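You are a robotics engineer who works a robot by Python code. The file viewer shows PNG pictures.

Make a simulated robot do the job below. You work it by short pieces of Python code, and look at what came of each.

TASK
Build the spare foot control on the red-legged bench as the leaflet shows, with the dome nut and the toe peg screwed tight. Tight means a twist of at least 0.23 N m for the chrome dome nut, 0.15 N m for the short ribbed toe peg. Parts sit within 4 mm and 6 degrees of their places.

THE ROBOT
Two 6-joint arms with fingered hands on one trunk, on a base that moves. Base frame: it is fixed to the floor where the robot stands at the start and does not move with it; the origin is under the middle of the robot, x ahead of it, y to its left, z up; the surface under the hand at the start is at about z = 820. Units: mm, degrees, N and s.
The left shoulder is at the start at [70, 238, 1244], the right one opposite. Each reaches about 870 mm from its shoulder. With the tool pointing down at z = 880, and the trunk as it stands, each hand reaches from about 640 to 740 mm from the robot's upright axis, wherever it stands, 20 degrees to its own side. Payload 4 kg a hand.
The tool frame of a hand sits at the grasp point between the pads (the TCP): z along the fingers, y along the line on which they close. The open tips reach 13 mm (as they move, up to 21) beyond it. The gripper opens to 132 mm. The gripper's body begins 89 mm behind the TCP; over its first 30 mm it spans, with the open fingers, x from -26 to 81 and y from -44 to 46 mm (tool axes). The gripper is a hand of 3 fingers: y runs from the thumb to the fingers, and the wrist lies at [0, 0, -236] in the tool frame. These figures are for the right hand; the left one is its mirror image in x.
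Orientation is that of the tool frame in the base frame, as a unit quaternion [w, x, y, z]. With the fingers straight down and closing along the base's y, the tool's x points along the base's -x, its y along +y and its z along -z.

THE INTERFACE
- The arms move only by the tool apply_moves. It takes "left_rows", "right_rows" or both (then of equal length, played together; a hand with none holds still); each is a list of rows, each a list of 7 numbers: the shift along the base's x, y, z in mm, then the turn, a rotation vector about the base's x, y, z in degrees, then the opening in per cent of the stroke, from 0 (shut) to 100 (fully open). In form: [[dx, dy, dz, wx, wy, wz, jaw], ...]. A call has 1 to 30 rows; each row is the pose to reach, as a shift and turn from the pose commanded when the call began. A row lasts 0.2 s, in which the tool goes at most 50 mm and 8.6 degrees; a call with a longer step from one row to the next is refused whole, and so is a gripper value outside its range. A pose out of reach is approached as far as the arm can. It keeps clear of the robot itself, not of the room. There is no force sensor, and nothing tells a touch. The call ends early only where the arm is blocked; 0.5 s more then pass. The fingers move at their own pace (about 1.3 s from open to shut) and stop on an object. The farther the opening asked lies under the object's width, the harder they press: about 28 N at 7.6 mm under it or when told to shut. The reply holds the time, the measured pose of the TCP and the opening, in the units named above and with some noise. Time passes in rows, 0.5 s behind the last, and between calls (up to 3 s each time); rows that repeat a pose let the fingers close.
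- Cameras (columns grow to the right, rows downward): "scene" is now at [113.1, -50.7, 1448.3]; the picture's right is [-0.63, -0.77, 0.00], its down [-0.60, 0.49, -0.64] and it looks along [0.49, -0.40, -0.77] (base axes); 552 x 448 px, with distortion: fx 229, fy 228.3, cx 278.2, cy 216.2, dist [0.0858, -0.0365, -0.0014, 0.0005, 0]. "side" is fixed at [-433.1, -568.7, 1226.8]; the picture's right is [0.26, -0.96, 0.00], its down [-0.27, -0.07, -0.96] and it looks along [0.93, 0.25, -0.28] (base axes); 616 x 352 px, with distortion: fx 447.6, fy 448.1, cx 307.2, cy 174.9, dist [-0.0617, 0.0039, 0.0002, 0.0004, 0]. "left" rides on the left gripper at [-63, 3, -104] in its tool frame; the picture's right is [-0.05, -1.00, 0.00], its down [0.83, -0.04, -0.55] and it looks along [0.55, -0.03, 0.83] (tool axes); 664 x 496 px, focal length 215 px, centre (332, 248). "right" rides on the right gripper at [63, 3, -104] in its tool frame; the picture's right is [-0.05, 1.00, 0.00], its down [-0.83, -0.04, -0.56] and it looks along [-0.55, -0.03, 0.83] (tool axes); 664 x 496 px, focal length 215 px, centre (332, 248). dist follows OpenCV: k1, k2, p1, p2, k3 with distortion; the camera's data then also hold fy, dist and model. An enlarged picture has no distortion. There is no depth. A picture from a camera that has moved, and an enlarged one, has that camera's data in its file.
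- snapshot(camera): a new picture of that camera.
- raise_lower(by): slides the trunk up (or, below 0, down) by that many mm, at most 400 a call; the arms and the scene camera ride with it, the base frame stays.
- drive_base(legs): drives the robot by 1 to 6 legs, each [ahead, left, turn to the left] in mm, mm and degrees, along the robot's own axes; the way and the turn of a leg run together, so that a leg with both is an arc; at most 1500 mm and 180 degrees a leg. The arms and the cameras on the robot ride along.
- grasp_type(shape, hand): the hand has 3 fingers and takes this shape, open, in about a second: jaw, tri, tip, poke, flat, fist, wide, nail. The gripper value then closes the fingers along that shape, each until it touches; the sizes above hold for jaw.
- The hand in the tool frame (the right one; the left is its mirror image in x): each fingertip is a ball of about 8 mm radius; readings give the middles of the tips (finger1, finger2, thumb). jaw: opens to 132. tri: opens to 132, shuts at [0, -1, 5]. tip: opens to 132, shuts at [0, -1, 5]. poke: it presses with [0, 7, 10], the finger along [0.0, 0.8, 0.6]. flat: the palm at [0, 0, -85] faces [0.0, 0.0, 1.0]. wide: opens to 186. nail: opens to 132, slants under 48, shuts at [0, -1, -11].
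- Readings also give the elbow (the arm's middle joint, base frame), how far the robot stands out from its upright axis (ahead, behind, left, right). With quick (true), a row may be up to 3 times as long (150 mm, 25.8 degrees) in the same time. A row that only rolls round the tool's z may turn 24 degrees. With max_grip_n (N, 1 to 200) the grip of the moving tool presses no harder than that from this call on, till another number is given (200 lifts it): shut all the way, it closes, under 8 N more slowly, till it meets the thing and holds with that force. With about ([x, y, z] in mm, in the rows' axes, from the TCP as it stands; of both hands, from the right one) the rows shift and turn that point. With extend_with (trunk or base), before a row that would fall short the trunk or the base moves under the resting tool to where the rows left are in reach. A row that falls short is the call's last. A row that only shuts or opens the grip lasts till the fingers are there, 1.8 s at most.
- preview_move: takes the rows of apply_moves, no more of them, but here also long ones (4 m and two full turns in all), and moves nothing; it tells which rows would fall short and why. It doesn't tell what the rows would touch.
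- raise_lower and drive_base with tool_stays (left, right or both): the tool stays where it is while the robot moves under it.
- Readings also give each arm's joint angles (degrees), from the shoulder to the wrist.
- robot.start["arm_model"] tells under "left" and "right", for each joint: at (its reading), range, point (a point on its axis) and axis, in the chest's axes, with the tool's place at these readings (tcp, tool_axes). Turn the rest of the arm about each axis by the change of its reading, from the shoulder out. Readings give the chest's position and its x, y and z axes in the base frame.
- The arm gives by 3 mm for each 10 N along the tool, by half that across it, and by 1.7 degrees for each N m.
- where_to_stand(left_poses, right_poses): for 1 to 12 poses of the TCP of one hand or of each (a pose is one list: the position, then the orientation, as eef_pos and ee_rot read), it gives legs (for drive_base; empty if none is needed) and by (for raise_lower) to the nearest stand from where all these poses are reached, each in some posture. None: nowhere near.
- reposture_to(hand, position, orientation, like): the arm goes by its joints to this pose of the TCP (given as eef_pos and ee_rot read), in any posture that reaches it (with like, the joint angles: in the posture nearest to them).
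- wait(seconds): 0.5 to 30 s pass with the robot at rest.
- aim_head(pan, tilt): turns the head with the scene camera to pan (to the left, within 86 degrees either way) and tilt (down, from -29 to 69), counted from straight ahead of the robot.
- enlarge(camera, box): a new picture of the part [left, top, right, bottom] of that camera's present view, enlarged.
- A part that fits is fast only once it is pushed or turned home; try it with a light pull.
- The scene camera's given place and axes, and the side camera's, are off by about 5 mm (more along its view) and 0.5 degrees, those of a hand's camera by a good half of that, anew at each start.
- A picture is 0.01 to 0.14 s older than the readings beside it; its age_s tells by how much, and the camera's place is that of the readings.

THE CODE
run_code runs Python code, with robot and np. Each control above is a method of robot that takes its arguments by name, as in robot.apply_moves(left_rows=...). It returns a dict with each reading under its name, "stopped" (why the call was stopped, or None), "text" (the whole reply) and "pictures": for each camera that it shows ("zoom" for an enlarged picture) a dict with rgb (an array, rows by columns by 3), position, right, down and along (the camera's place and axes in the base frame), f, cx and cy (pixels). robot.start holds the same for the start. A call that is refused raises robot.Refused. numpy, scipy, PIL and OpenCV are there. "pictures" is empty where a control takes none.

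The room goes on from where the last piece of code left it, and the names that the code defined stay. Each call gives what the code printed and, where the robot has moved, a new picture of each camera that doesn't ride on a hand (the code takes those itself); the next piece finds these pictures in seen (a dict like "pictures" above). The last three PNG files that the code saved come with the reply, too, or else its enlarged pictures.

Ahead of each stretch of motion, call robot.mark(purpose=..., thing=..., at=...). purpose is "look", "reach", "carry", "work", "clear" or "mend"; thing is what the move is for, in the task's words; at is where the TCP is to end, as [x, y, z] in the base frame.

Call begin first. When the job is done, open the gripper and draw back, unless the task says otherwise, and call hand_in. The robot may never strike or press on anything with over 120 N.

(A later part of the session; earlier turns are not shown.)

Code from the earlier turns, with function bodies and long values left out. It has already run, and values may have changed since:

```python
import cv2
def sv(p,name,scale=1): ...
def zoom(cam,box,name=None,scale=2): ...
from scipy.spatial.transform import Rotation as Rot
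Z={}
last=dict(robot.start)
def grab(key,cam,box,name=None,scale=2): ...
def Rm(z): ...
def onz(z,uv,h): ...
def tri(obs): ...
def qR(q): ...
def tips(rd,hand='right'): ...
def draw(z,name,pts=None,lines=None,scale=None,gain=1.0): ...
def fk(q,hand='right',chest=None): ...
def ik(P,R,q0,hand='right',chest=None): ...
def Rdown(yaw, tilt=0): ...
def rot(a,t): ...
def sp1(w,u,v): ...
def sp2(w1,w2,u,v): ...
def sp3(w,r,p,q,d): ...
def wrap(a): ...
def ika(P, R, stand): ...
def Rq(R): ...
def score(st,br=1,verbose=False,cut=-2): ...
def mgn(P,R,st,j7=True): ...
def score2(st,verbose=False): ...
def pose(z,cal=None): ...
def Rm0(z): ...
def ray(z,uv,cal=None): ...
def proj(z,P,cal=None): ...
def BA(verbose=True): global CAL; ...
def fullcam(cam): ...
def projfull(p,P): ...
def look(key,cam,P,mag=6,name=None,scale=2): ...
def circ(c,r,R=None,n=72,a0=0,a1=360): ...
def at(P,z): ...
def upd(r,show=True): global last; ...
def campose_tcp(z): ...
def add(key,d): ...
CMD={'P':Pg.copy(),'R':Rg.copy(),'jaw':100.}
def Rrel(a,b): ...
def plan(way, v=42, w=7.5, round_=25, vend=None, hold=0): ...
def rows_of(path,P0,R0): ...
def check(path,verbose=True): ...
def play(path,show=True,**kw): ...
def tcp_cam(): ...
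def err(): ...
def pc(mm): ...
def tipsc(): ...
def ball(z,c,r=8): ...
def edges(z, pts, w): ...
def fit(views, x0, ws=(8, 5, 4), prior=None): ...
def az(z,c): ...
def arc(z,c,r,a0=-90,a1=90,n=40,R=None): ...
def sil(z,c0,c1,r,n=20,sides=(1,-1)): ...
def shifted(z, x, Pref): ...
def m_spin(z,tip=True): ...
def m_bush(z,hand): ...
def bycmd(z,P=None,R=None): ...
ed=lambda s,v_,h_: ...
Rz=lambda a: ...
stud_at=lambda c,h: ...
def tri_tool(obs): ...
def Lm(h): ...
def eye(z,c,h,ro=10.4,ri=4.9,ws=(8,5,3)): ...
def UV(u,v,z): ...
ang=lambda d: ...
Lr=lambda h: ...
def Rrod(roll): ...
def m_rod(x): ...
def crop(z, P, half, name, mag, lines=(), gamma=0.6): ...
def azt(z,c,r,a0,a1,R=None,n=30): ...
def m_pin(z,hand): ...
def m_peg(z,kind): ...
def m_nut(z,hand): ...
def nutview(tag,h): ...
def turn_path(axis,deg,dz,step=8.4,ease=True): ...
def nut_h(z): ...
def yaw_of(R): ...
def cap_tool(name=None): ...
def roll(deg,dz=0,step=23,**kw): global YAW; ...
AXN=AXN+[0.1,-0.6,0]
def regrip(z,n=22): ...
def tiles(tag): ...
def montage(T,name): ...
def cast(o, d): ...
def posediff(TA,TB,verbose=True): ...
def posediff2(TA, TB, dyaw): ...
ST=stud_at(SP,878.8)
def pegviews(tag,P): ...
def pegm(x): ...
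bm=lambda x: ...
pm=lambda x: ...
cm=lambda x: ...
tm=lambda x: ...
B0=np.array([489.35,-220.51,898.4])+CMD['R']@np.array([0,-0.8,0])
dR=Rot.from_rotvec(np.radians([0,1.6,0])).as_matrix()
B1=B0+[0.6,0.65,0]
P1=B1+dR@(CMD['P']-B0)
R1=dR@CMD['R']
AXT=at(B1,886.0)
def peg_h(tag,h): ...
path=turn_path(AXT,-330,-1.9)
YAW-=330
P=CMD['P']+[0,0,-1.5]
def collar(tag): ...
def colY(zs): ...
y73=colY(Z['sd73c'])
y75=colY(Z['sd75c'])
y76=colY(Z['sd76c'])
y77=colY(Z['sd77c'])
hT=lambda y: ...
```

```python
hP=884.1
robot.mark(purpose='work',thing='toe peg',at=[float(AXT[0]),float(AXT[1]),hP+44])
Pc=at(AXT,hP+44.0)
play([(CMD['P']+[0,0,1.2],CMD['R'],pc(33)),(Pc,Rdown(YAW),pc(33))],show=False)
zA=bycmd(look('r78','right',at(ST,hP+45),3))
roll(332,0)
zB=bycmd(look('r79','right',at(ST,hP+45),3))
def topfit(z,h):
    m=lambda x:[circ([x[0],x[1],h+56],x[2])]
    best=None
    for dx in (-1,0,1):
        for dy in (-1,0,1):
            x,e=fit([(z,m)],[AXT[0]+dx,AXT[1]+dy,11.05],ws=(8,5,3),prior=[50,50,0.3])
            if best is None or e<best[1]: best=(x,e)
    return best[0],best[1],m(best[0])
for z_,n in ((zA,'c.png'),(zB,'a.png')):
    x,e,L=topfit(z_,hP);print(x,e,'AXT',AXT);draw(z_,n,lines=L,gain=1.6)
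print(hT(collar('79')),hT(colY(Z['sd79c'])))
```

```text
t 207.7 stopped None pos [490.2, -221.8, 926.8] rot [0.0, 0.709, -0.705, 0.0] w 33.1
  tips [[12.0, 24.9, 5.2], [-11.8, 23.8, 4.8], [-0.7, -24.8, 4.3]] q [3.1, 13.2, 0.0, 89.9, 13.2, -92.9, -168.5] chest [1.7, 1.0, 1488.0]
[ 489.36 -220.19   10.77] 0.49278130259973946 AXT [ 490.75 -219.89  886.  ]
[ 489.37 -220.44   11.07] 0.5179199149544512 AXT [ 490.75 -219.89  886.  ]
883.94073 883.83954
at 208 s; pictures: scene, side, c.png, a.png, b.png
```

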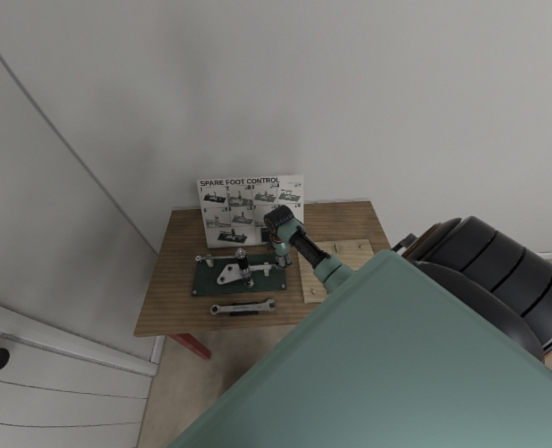

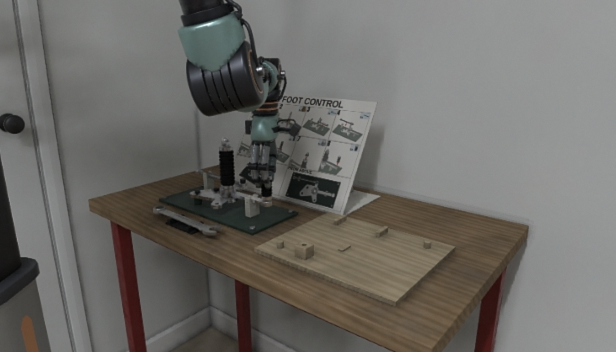

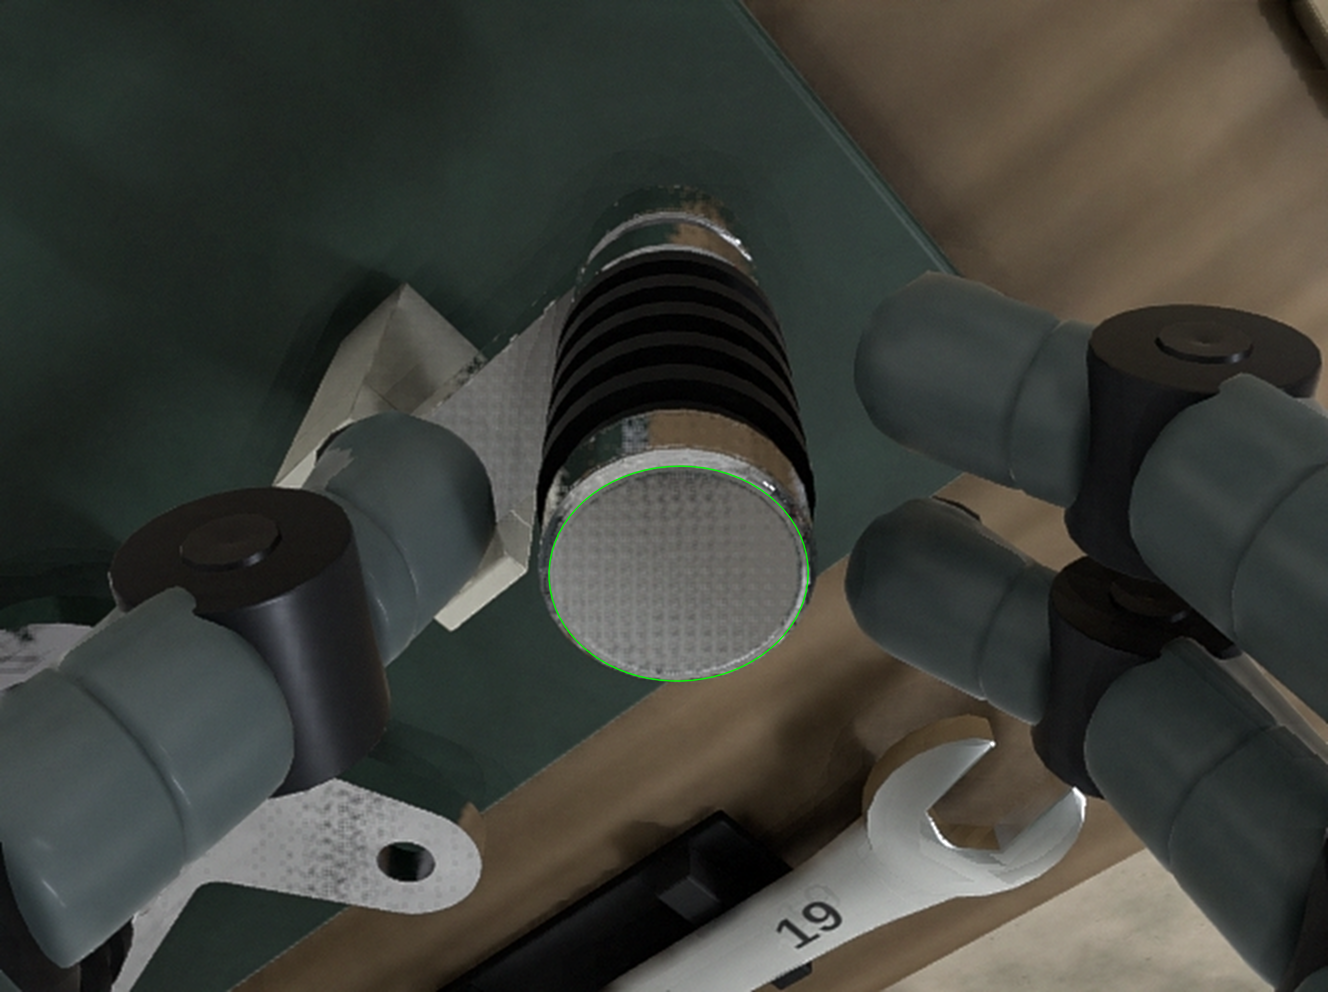

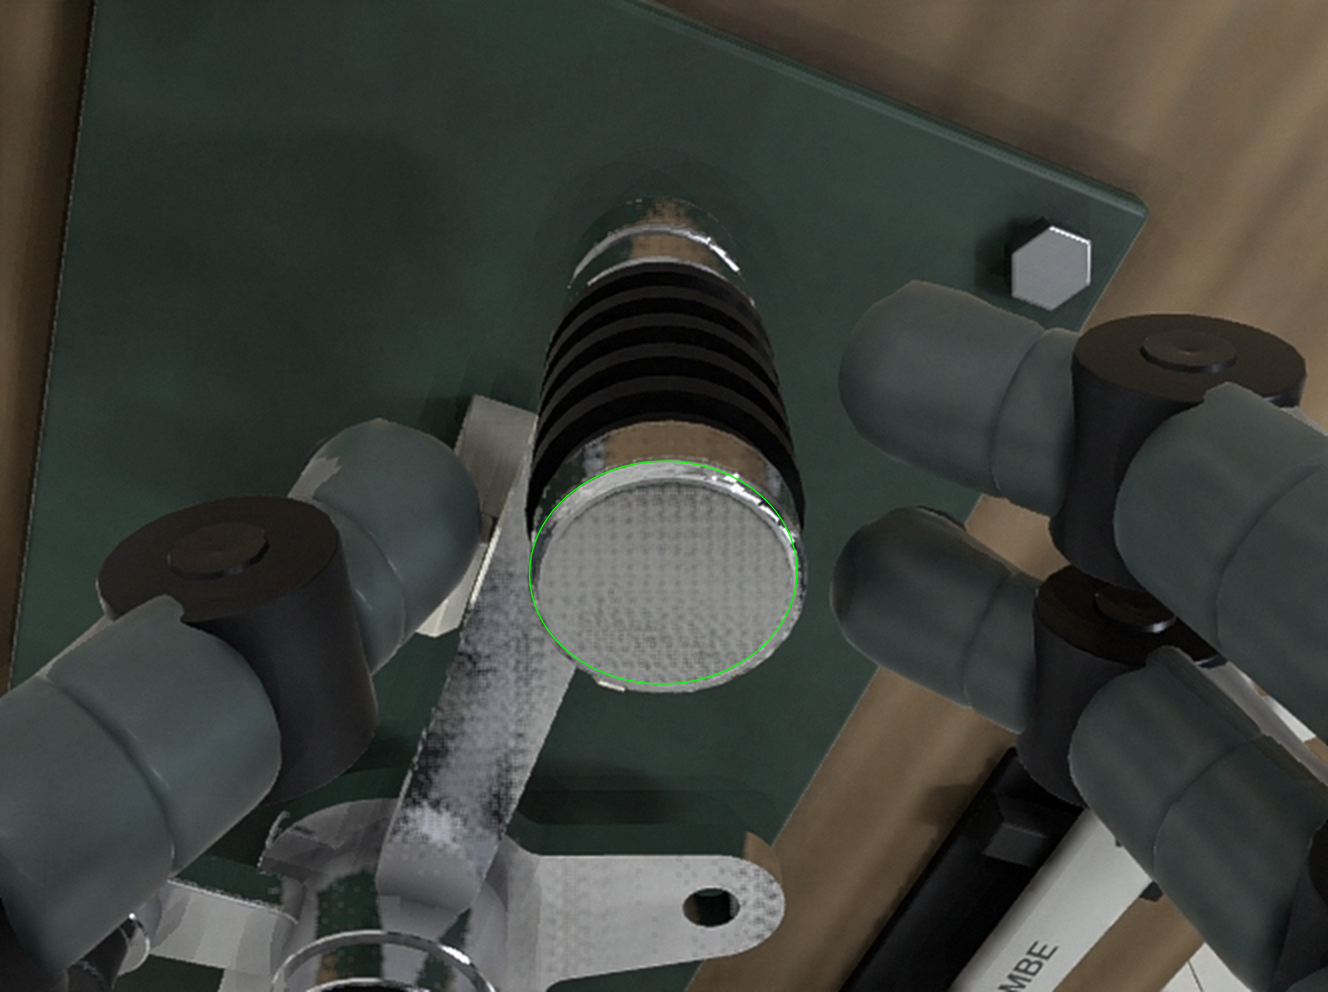

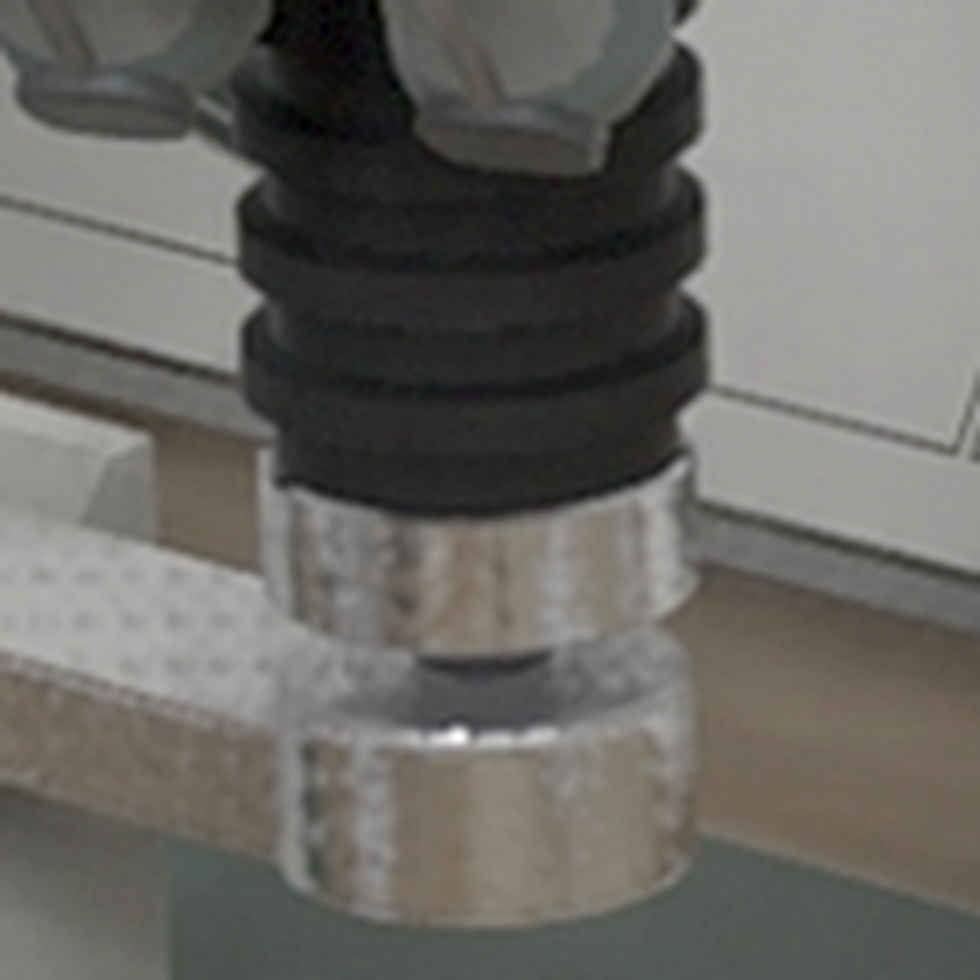

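```python
AXN0=AXN.copy();AXN=np.array([490.1,-219.7,884.0])
robot.mark(purpose='work',thing='toe peg',at=[490.1,-219.7,hP+42])
regrip(hP+43.8,22)
roll(-332,-1.8,20)
collar('80')
def bossY(zs):
    g=cv2.resize(cv2.cvtColor(np.asarray(zs['rgb']),cv2.COLOR_RGB2GRAY).astype(np.float32),None,fx=7,fy=7,interpolation=cv2.INTER_CUBIC)
    col=g[:,470:530].mean(1);d=np.diff(col);return 890+np.argmin(d[890:960])
def gap(tag): zs=Z['sd'+tag+'c'];return (898.34-878.75)-((colY(zs)-y73)-(bossY(zs)-bossY(Z['sd73c'])))/16.95
print({t:(round(float(gap(t)),2),bossY(Z['sd'+t+'c'])) for t in ['73','75','76','77','79','80']})
z=bycmd(look('r80','right',at(ST,hP+40),3));draw(z,'a.png',gain=1.6)
```

```text
t 213.8 stopped None pos [490.6, -221.4, 927.4] rot [0.0, 0.857, -0.515, -0.001] w 19.2
  tips [[12.0, 13.3, 4.6], [-12.0, 14.9, 4.9], [-0.1, -18.1, 3.4]] q [3.1, 13.0, 0.0, 89.7, 13.1, -92.8, 163.9] chest [1.6, 0.4, 1488.0]
{'73': (19.59, np.int64(923)), '75': (8.04, np.int64(920)), '76': (5.29, np.int64(920)), '77': (5.42, np.int64(924)), '79': (5.27, np.int64(926)), '80': (4.19, np.int64(931))}
at 214 s; pictures: scene, side, b.png, a.png
```

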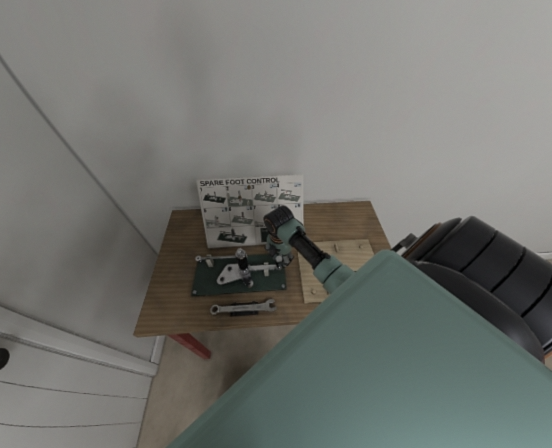

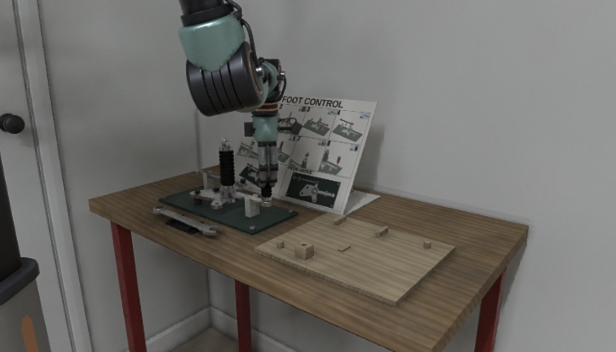

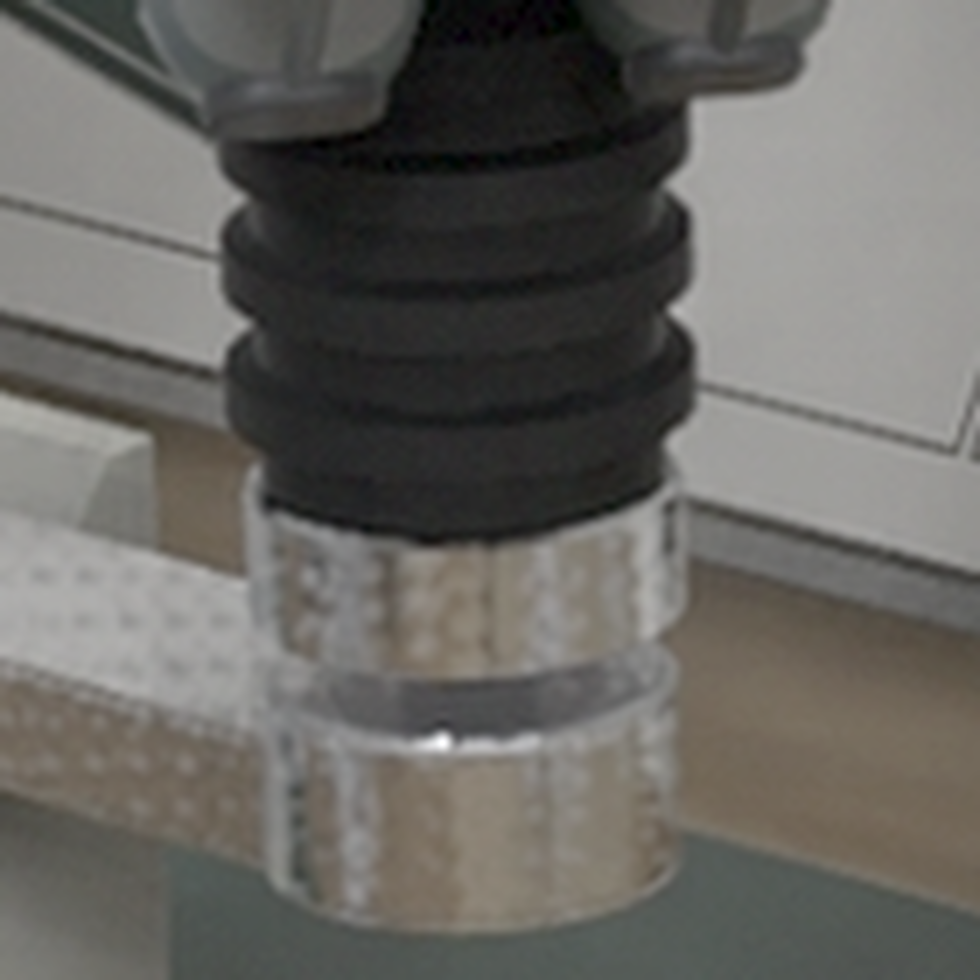

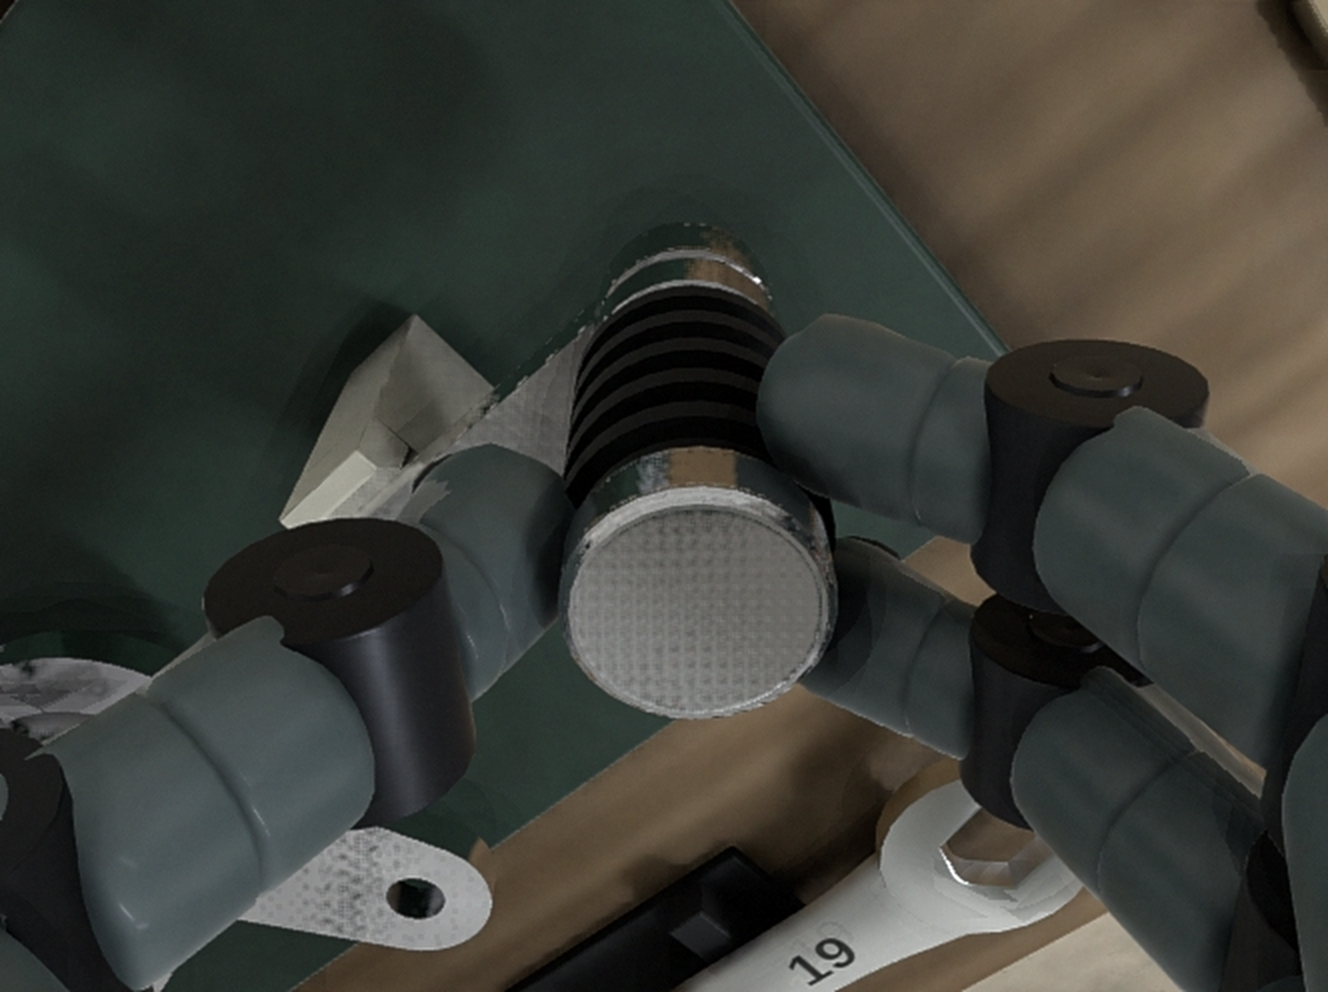

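```python
AXN=np.array([489.9,-219.6,884.0]);g=4.19
for k in range(3):
    hP=878.75+g;robot.mark(purpose='work',thing='toe peg',at=[489.9,-219.6,round(hP+42.6,1)])
    play([(CMD['P'],CMD['R'],pc(32))],show=False)
    roll(332,hP+43.9-CMD['P'][2],show=False)
    regrip(hP+43.9,22)
    roll(-332,-1.25,21)
    tag=f'8{k+1}';collar(tag);g2=float(gap(tag));print('gap',round(g2,2),'boss',bossY(Z['sd'+tag+'c']))
    if not 0.7<g-g2<1.6: break
    g-=1.153
z=bycmd(look('r84','right',at(ST,hP+40),3));draw(z,'a.png',gain=1.6)
```

```text
t 224.6 stopped None pos [490.2, -218.8, 927.1] rot [0.001, 0.857, -0.515, 0.0] w 18.1
  tips [[12.1, 16.1, 5.2], [-12.2, 15.3, 5.1], [-0.5, -16.9, 3.1]] q [3.1, 12.8, 0.0, 89.7, 12.7, -92.8, 163.8] chest [1.8, 1.1, 1488.0]
gap 3.14 boss 932
t 235.0 stopped None pos [489.5, -221.2, 923.5] rot [-0.001, 0.856, -0.516, 0.0] w 17.0
  tips [[12.6, 14.5, 4.5], [-11.7, 14.9, 4.3], [-0.2, -18.0, 3.9]] q [2.9, 13.0, 0.0, 89.5, 13.2, -92.3, 163.9] chest [2.1, 0.9, 1488.0]
gap 1.88 boss 934
t 245.3 stopped None pos [490.2, -222.3, 922.7] rot [0.002, 0.859, -0.511, 0.0] w 17.2
  tips [[11.7, 13.0, 4.5], [-11.6, 17.0, 4.6], [-0.1, -15.9, 2.9]] q [3.0, 12.9, 0.0, 89.3, 12.8, -92.3, 163.2] chest [2.2, 0.7, 1488.6]
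gap 0.65 boss 934
at 245 s; pictures: scene, side, b.png, a.png
```

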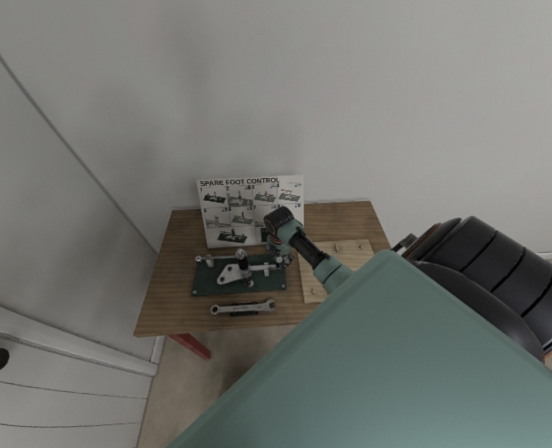

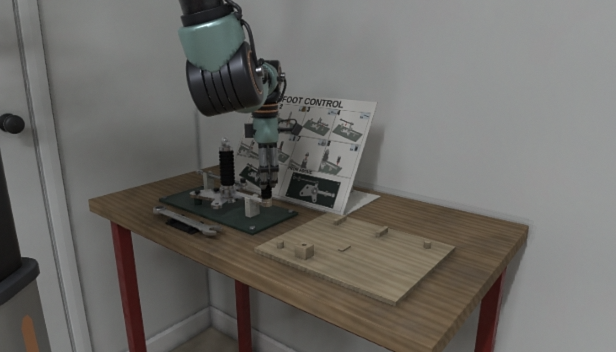

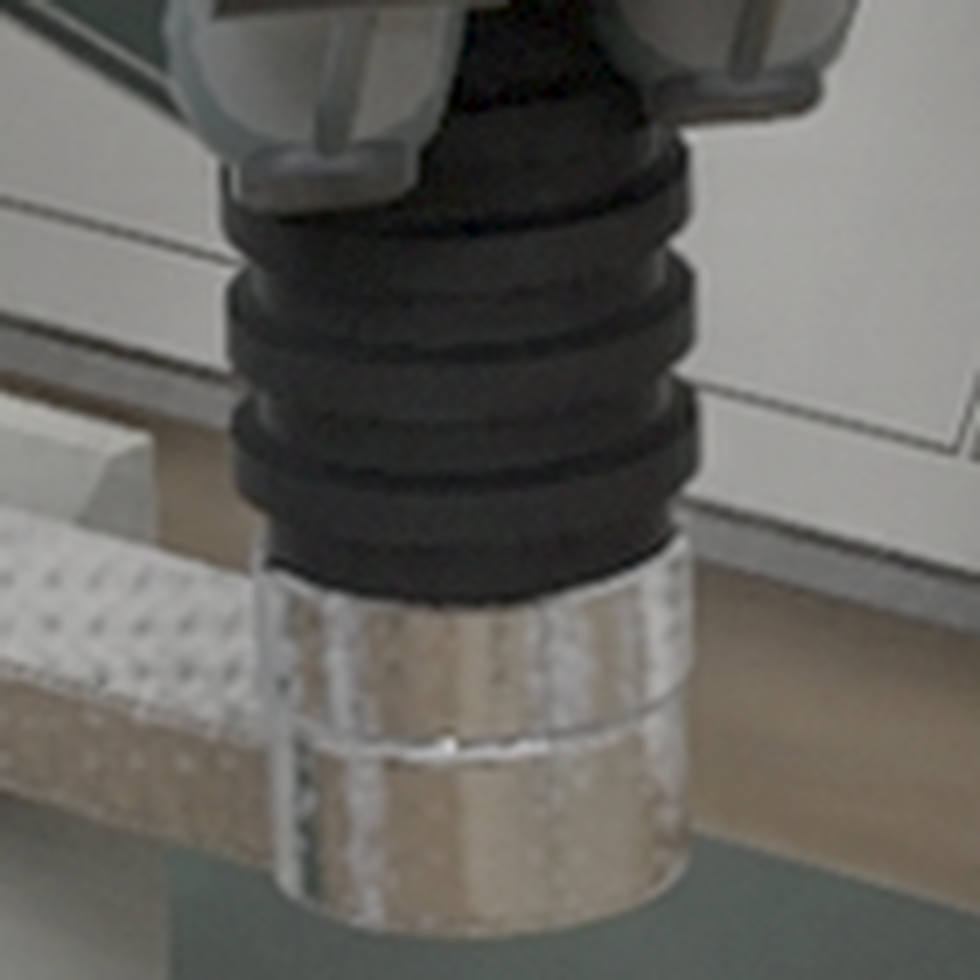

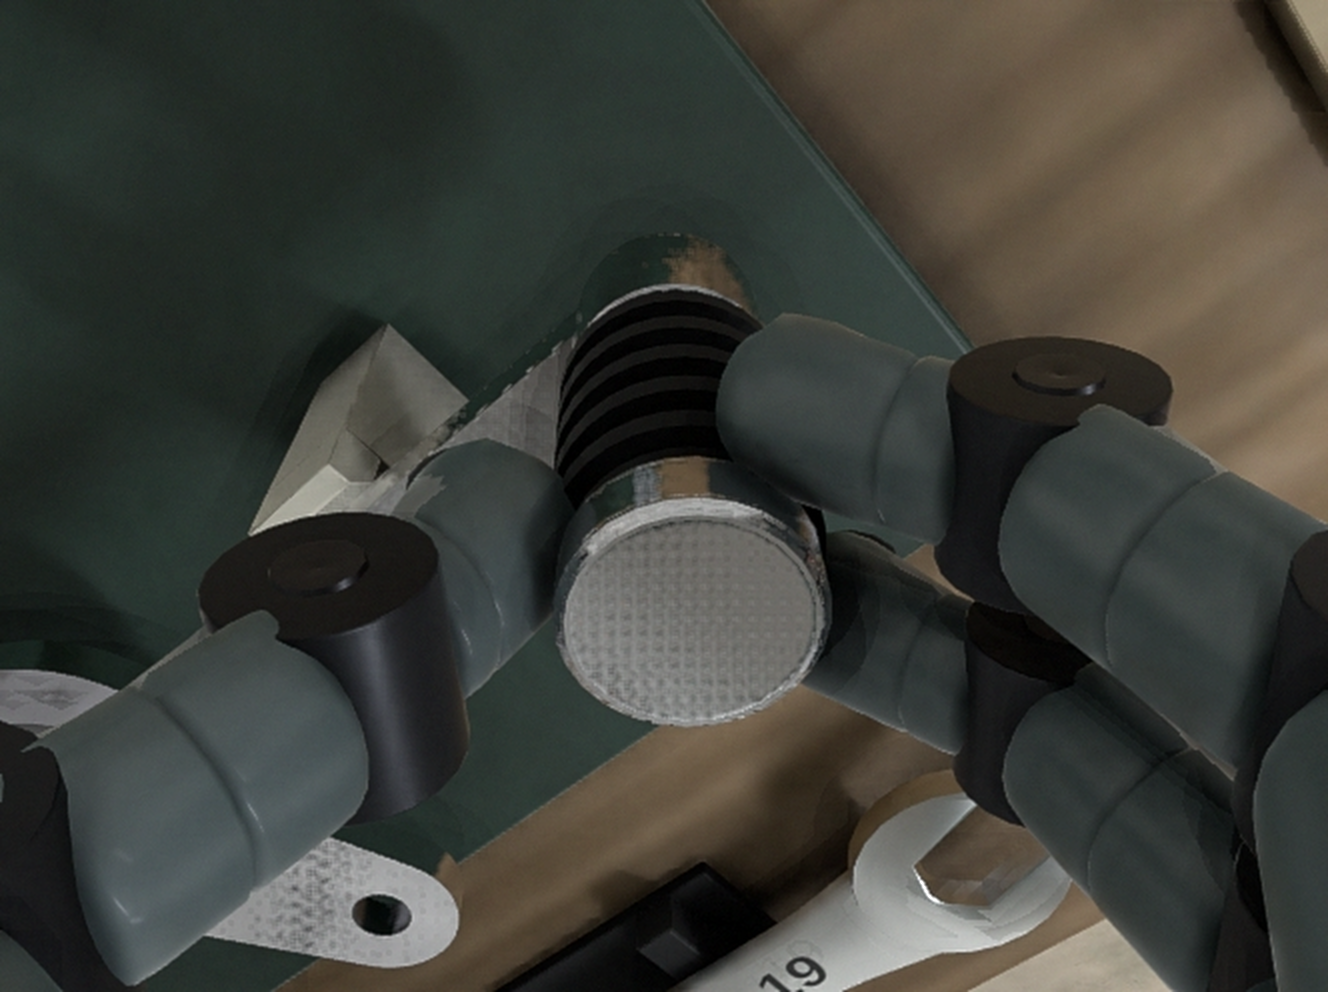

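```python
TL=tiles('85');qL=np.array(last['right_joint angles'])
robot.mark(purpose='clear',thing='toe peg',at=[float(v) for v in CMD['P']])
play([(CMD['P'],CMD['R'],pc(34))])
TU=tiles('86');x=posediff(TU,TL);print('twist N m',x[5]/1.7,qL-np.array(last['right_joint angles']))
collar('86');print('gap',gap('86'),bossY(Z['sd86c']))
montage(TU,'c.png')
z=bycmd(look('r86','right',at(ST,hP+40),3));draw(z,'a.png',gain=1.6)
```

```text
t 246.4 stopped None pos [488.7, -220.7, 923.8] rot [0.002, 0.858, -0.514, 0.0] w 34.1
  tips [[12.4, 25.4, 5.6], [-12.2, 25.1, 5.8], [0.4, -25.8, 3.4]] q [3.0, 12.9, 0.0, 89.3, 12.8, -92.4, 163.7] chest [1.6, 1.4, 1487.4]
n 136 inliers 93 {'leaf': 67, 'bench': 21, 'far': 5} shift [ 1.83 -0.62 -0.2 ] rot [ 0.02 -0.11  0.57]
twist N m 0.33634810854325115 [ 0.   0.   0.   0.   0.   0.1 -0.5]
gap 0.8262715909614968 934
at 246 s; pictures: scene, side, b.png, c.png, a.png
```

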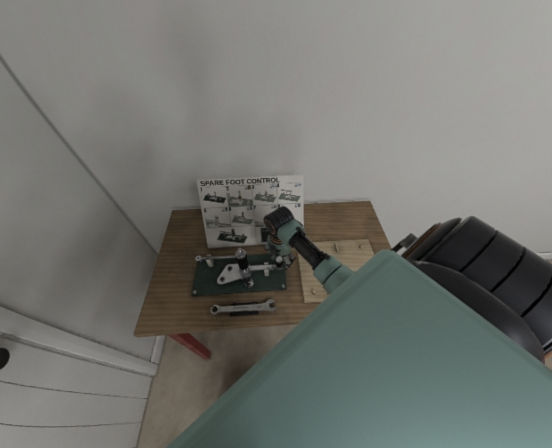

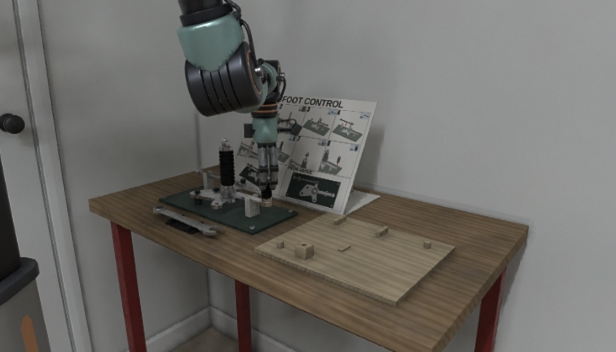

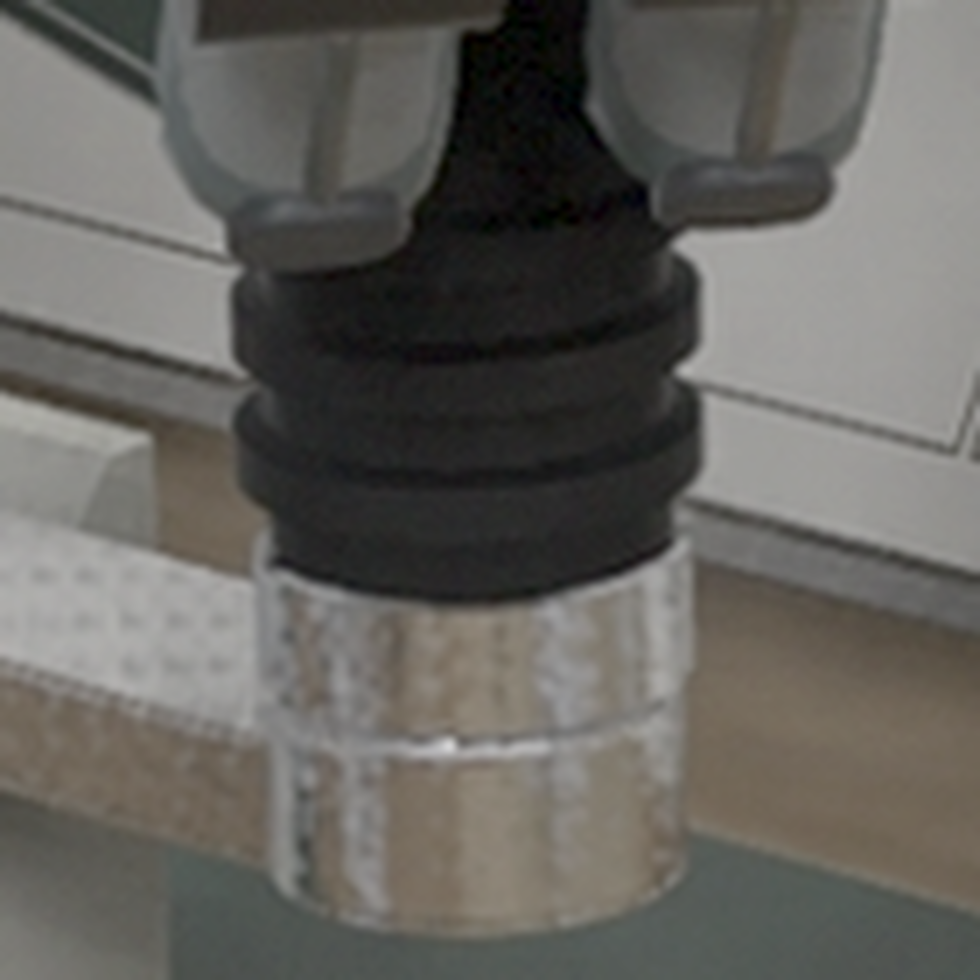

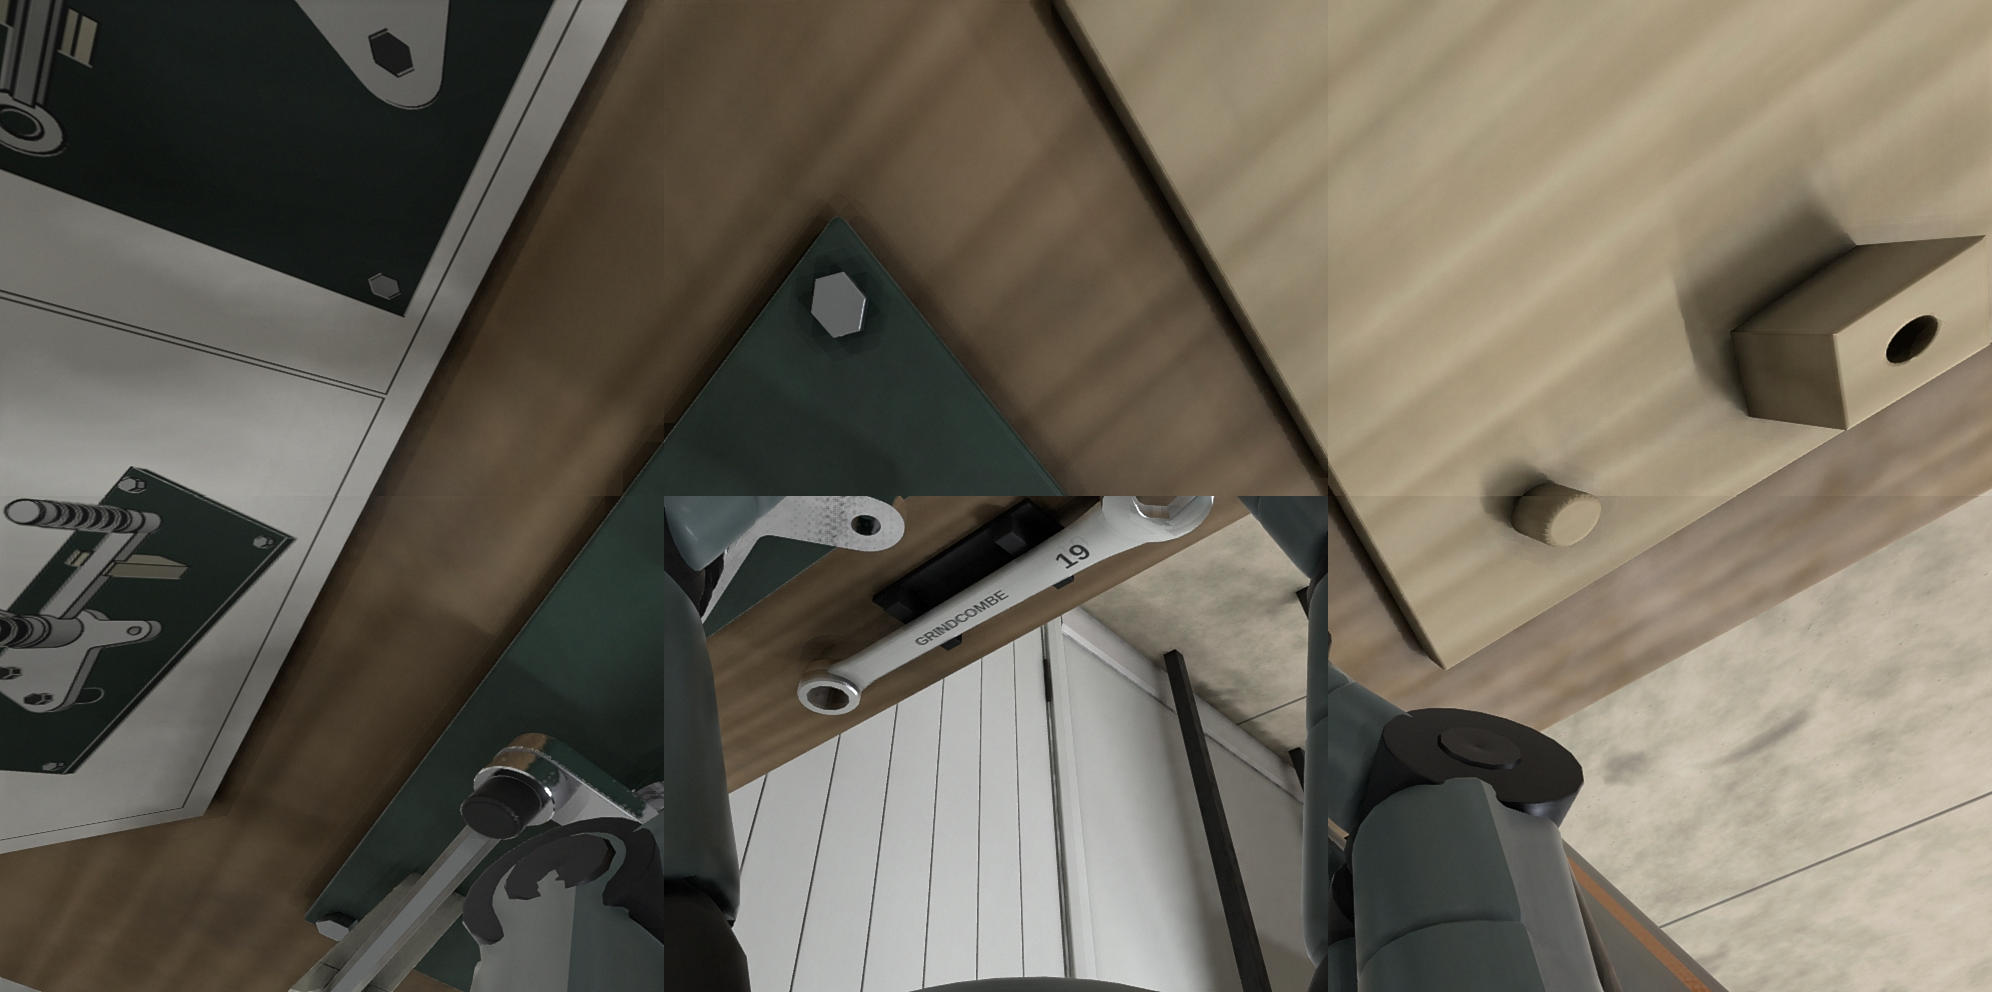

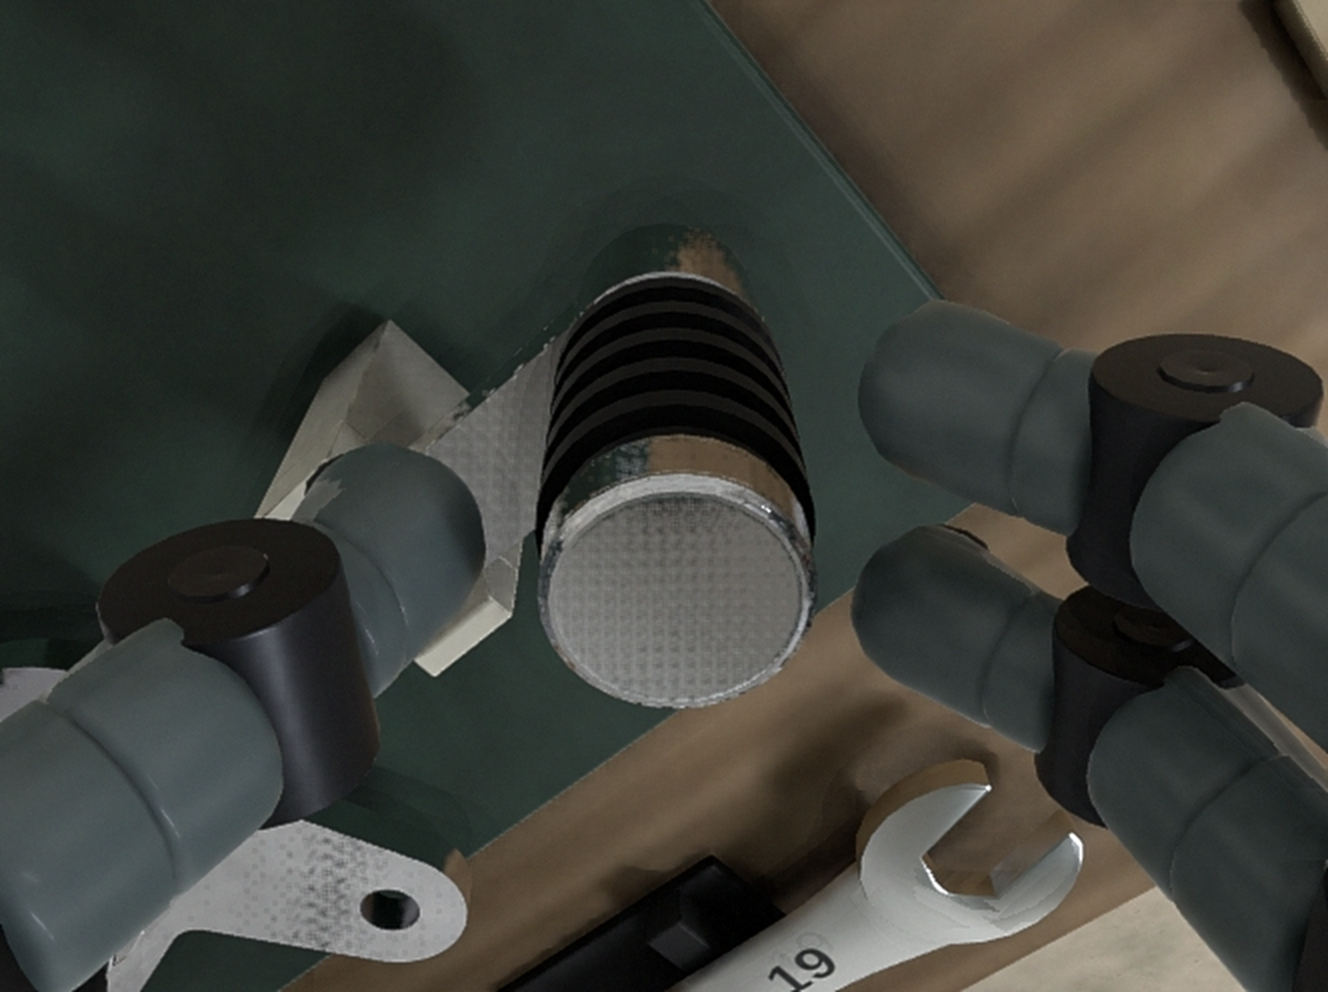

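```python
E=np.array([440,-300,1020.])
way=[(at(CMD['P'],965),None,pc(60)),(E,None,100)]
path=plan(way,v=[20,36]);check(path)
robot.mark(purpose='clear',thing='toe peg',at=[float(v) for v in E])
play(path)
z=look('sd90','side',UV(120,537,915),3.2);draw(z,'a.png',gain=1.4)
z=look('sc90','scene',UV(120,560,880),4);draw(z,'b.png',gain=1.4)
z=look('sd91','side',UV(80,740,950),3.6);draw(z,'c.png',gain=1.4)
```

```text
rows 8 worst margin (-5.7, 7, array([ -9.87,  39.78,   0.  , 111.84,  39.47, -97.1 , 177.73])) end q [ -9.87  39.78   0.   111.84  39.47 -97.1  177.73] max step 7.5
t 248.4 stopped None pos [457.0, -275.6, 1002.3] rot [0.001, 0.86, -0.511, 0.0] w 110.0
  tips [[11.9, 63.5, 5.4], [-12.4, 64.1, 4.3], [-0.4, -65.6, 4.2]] q [-5.2, 30.1, 0.0, 108.0, 30.4, -100.3, 172.4] chest [2.5, 1.3, 1487.9]
at 248 s; pictures: scene, side, a.png, b.png, c.png
```

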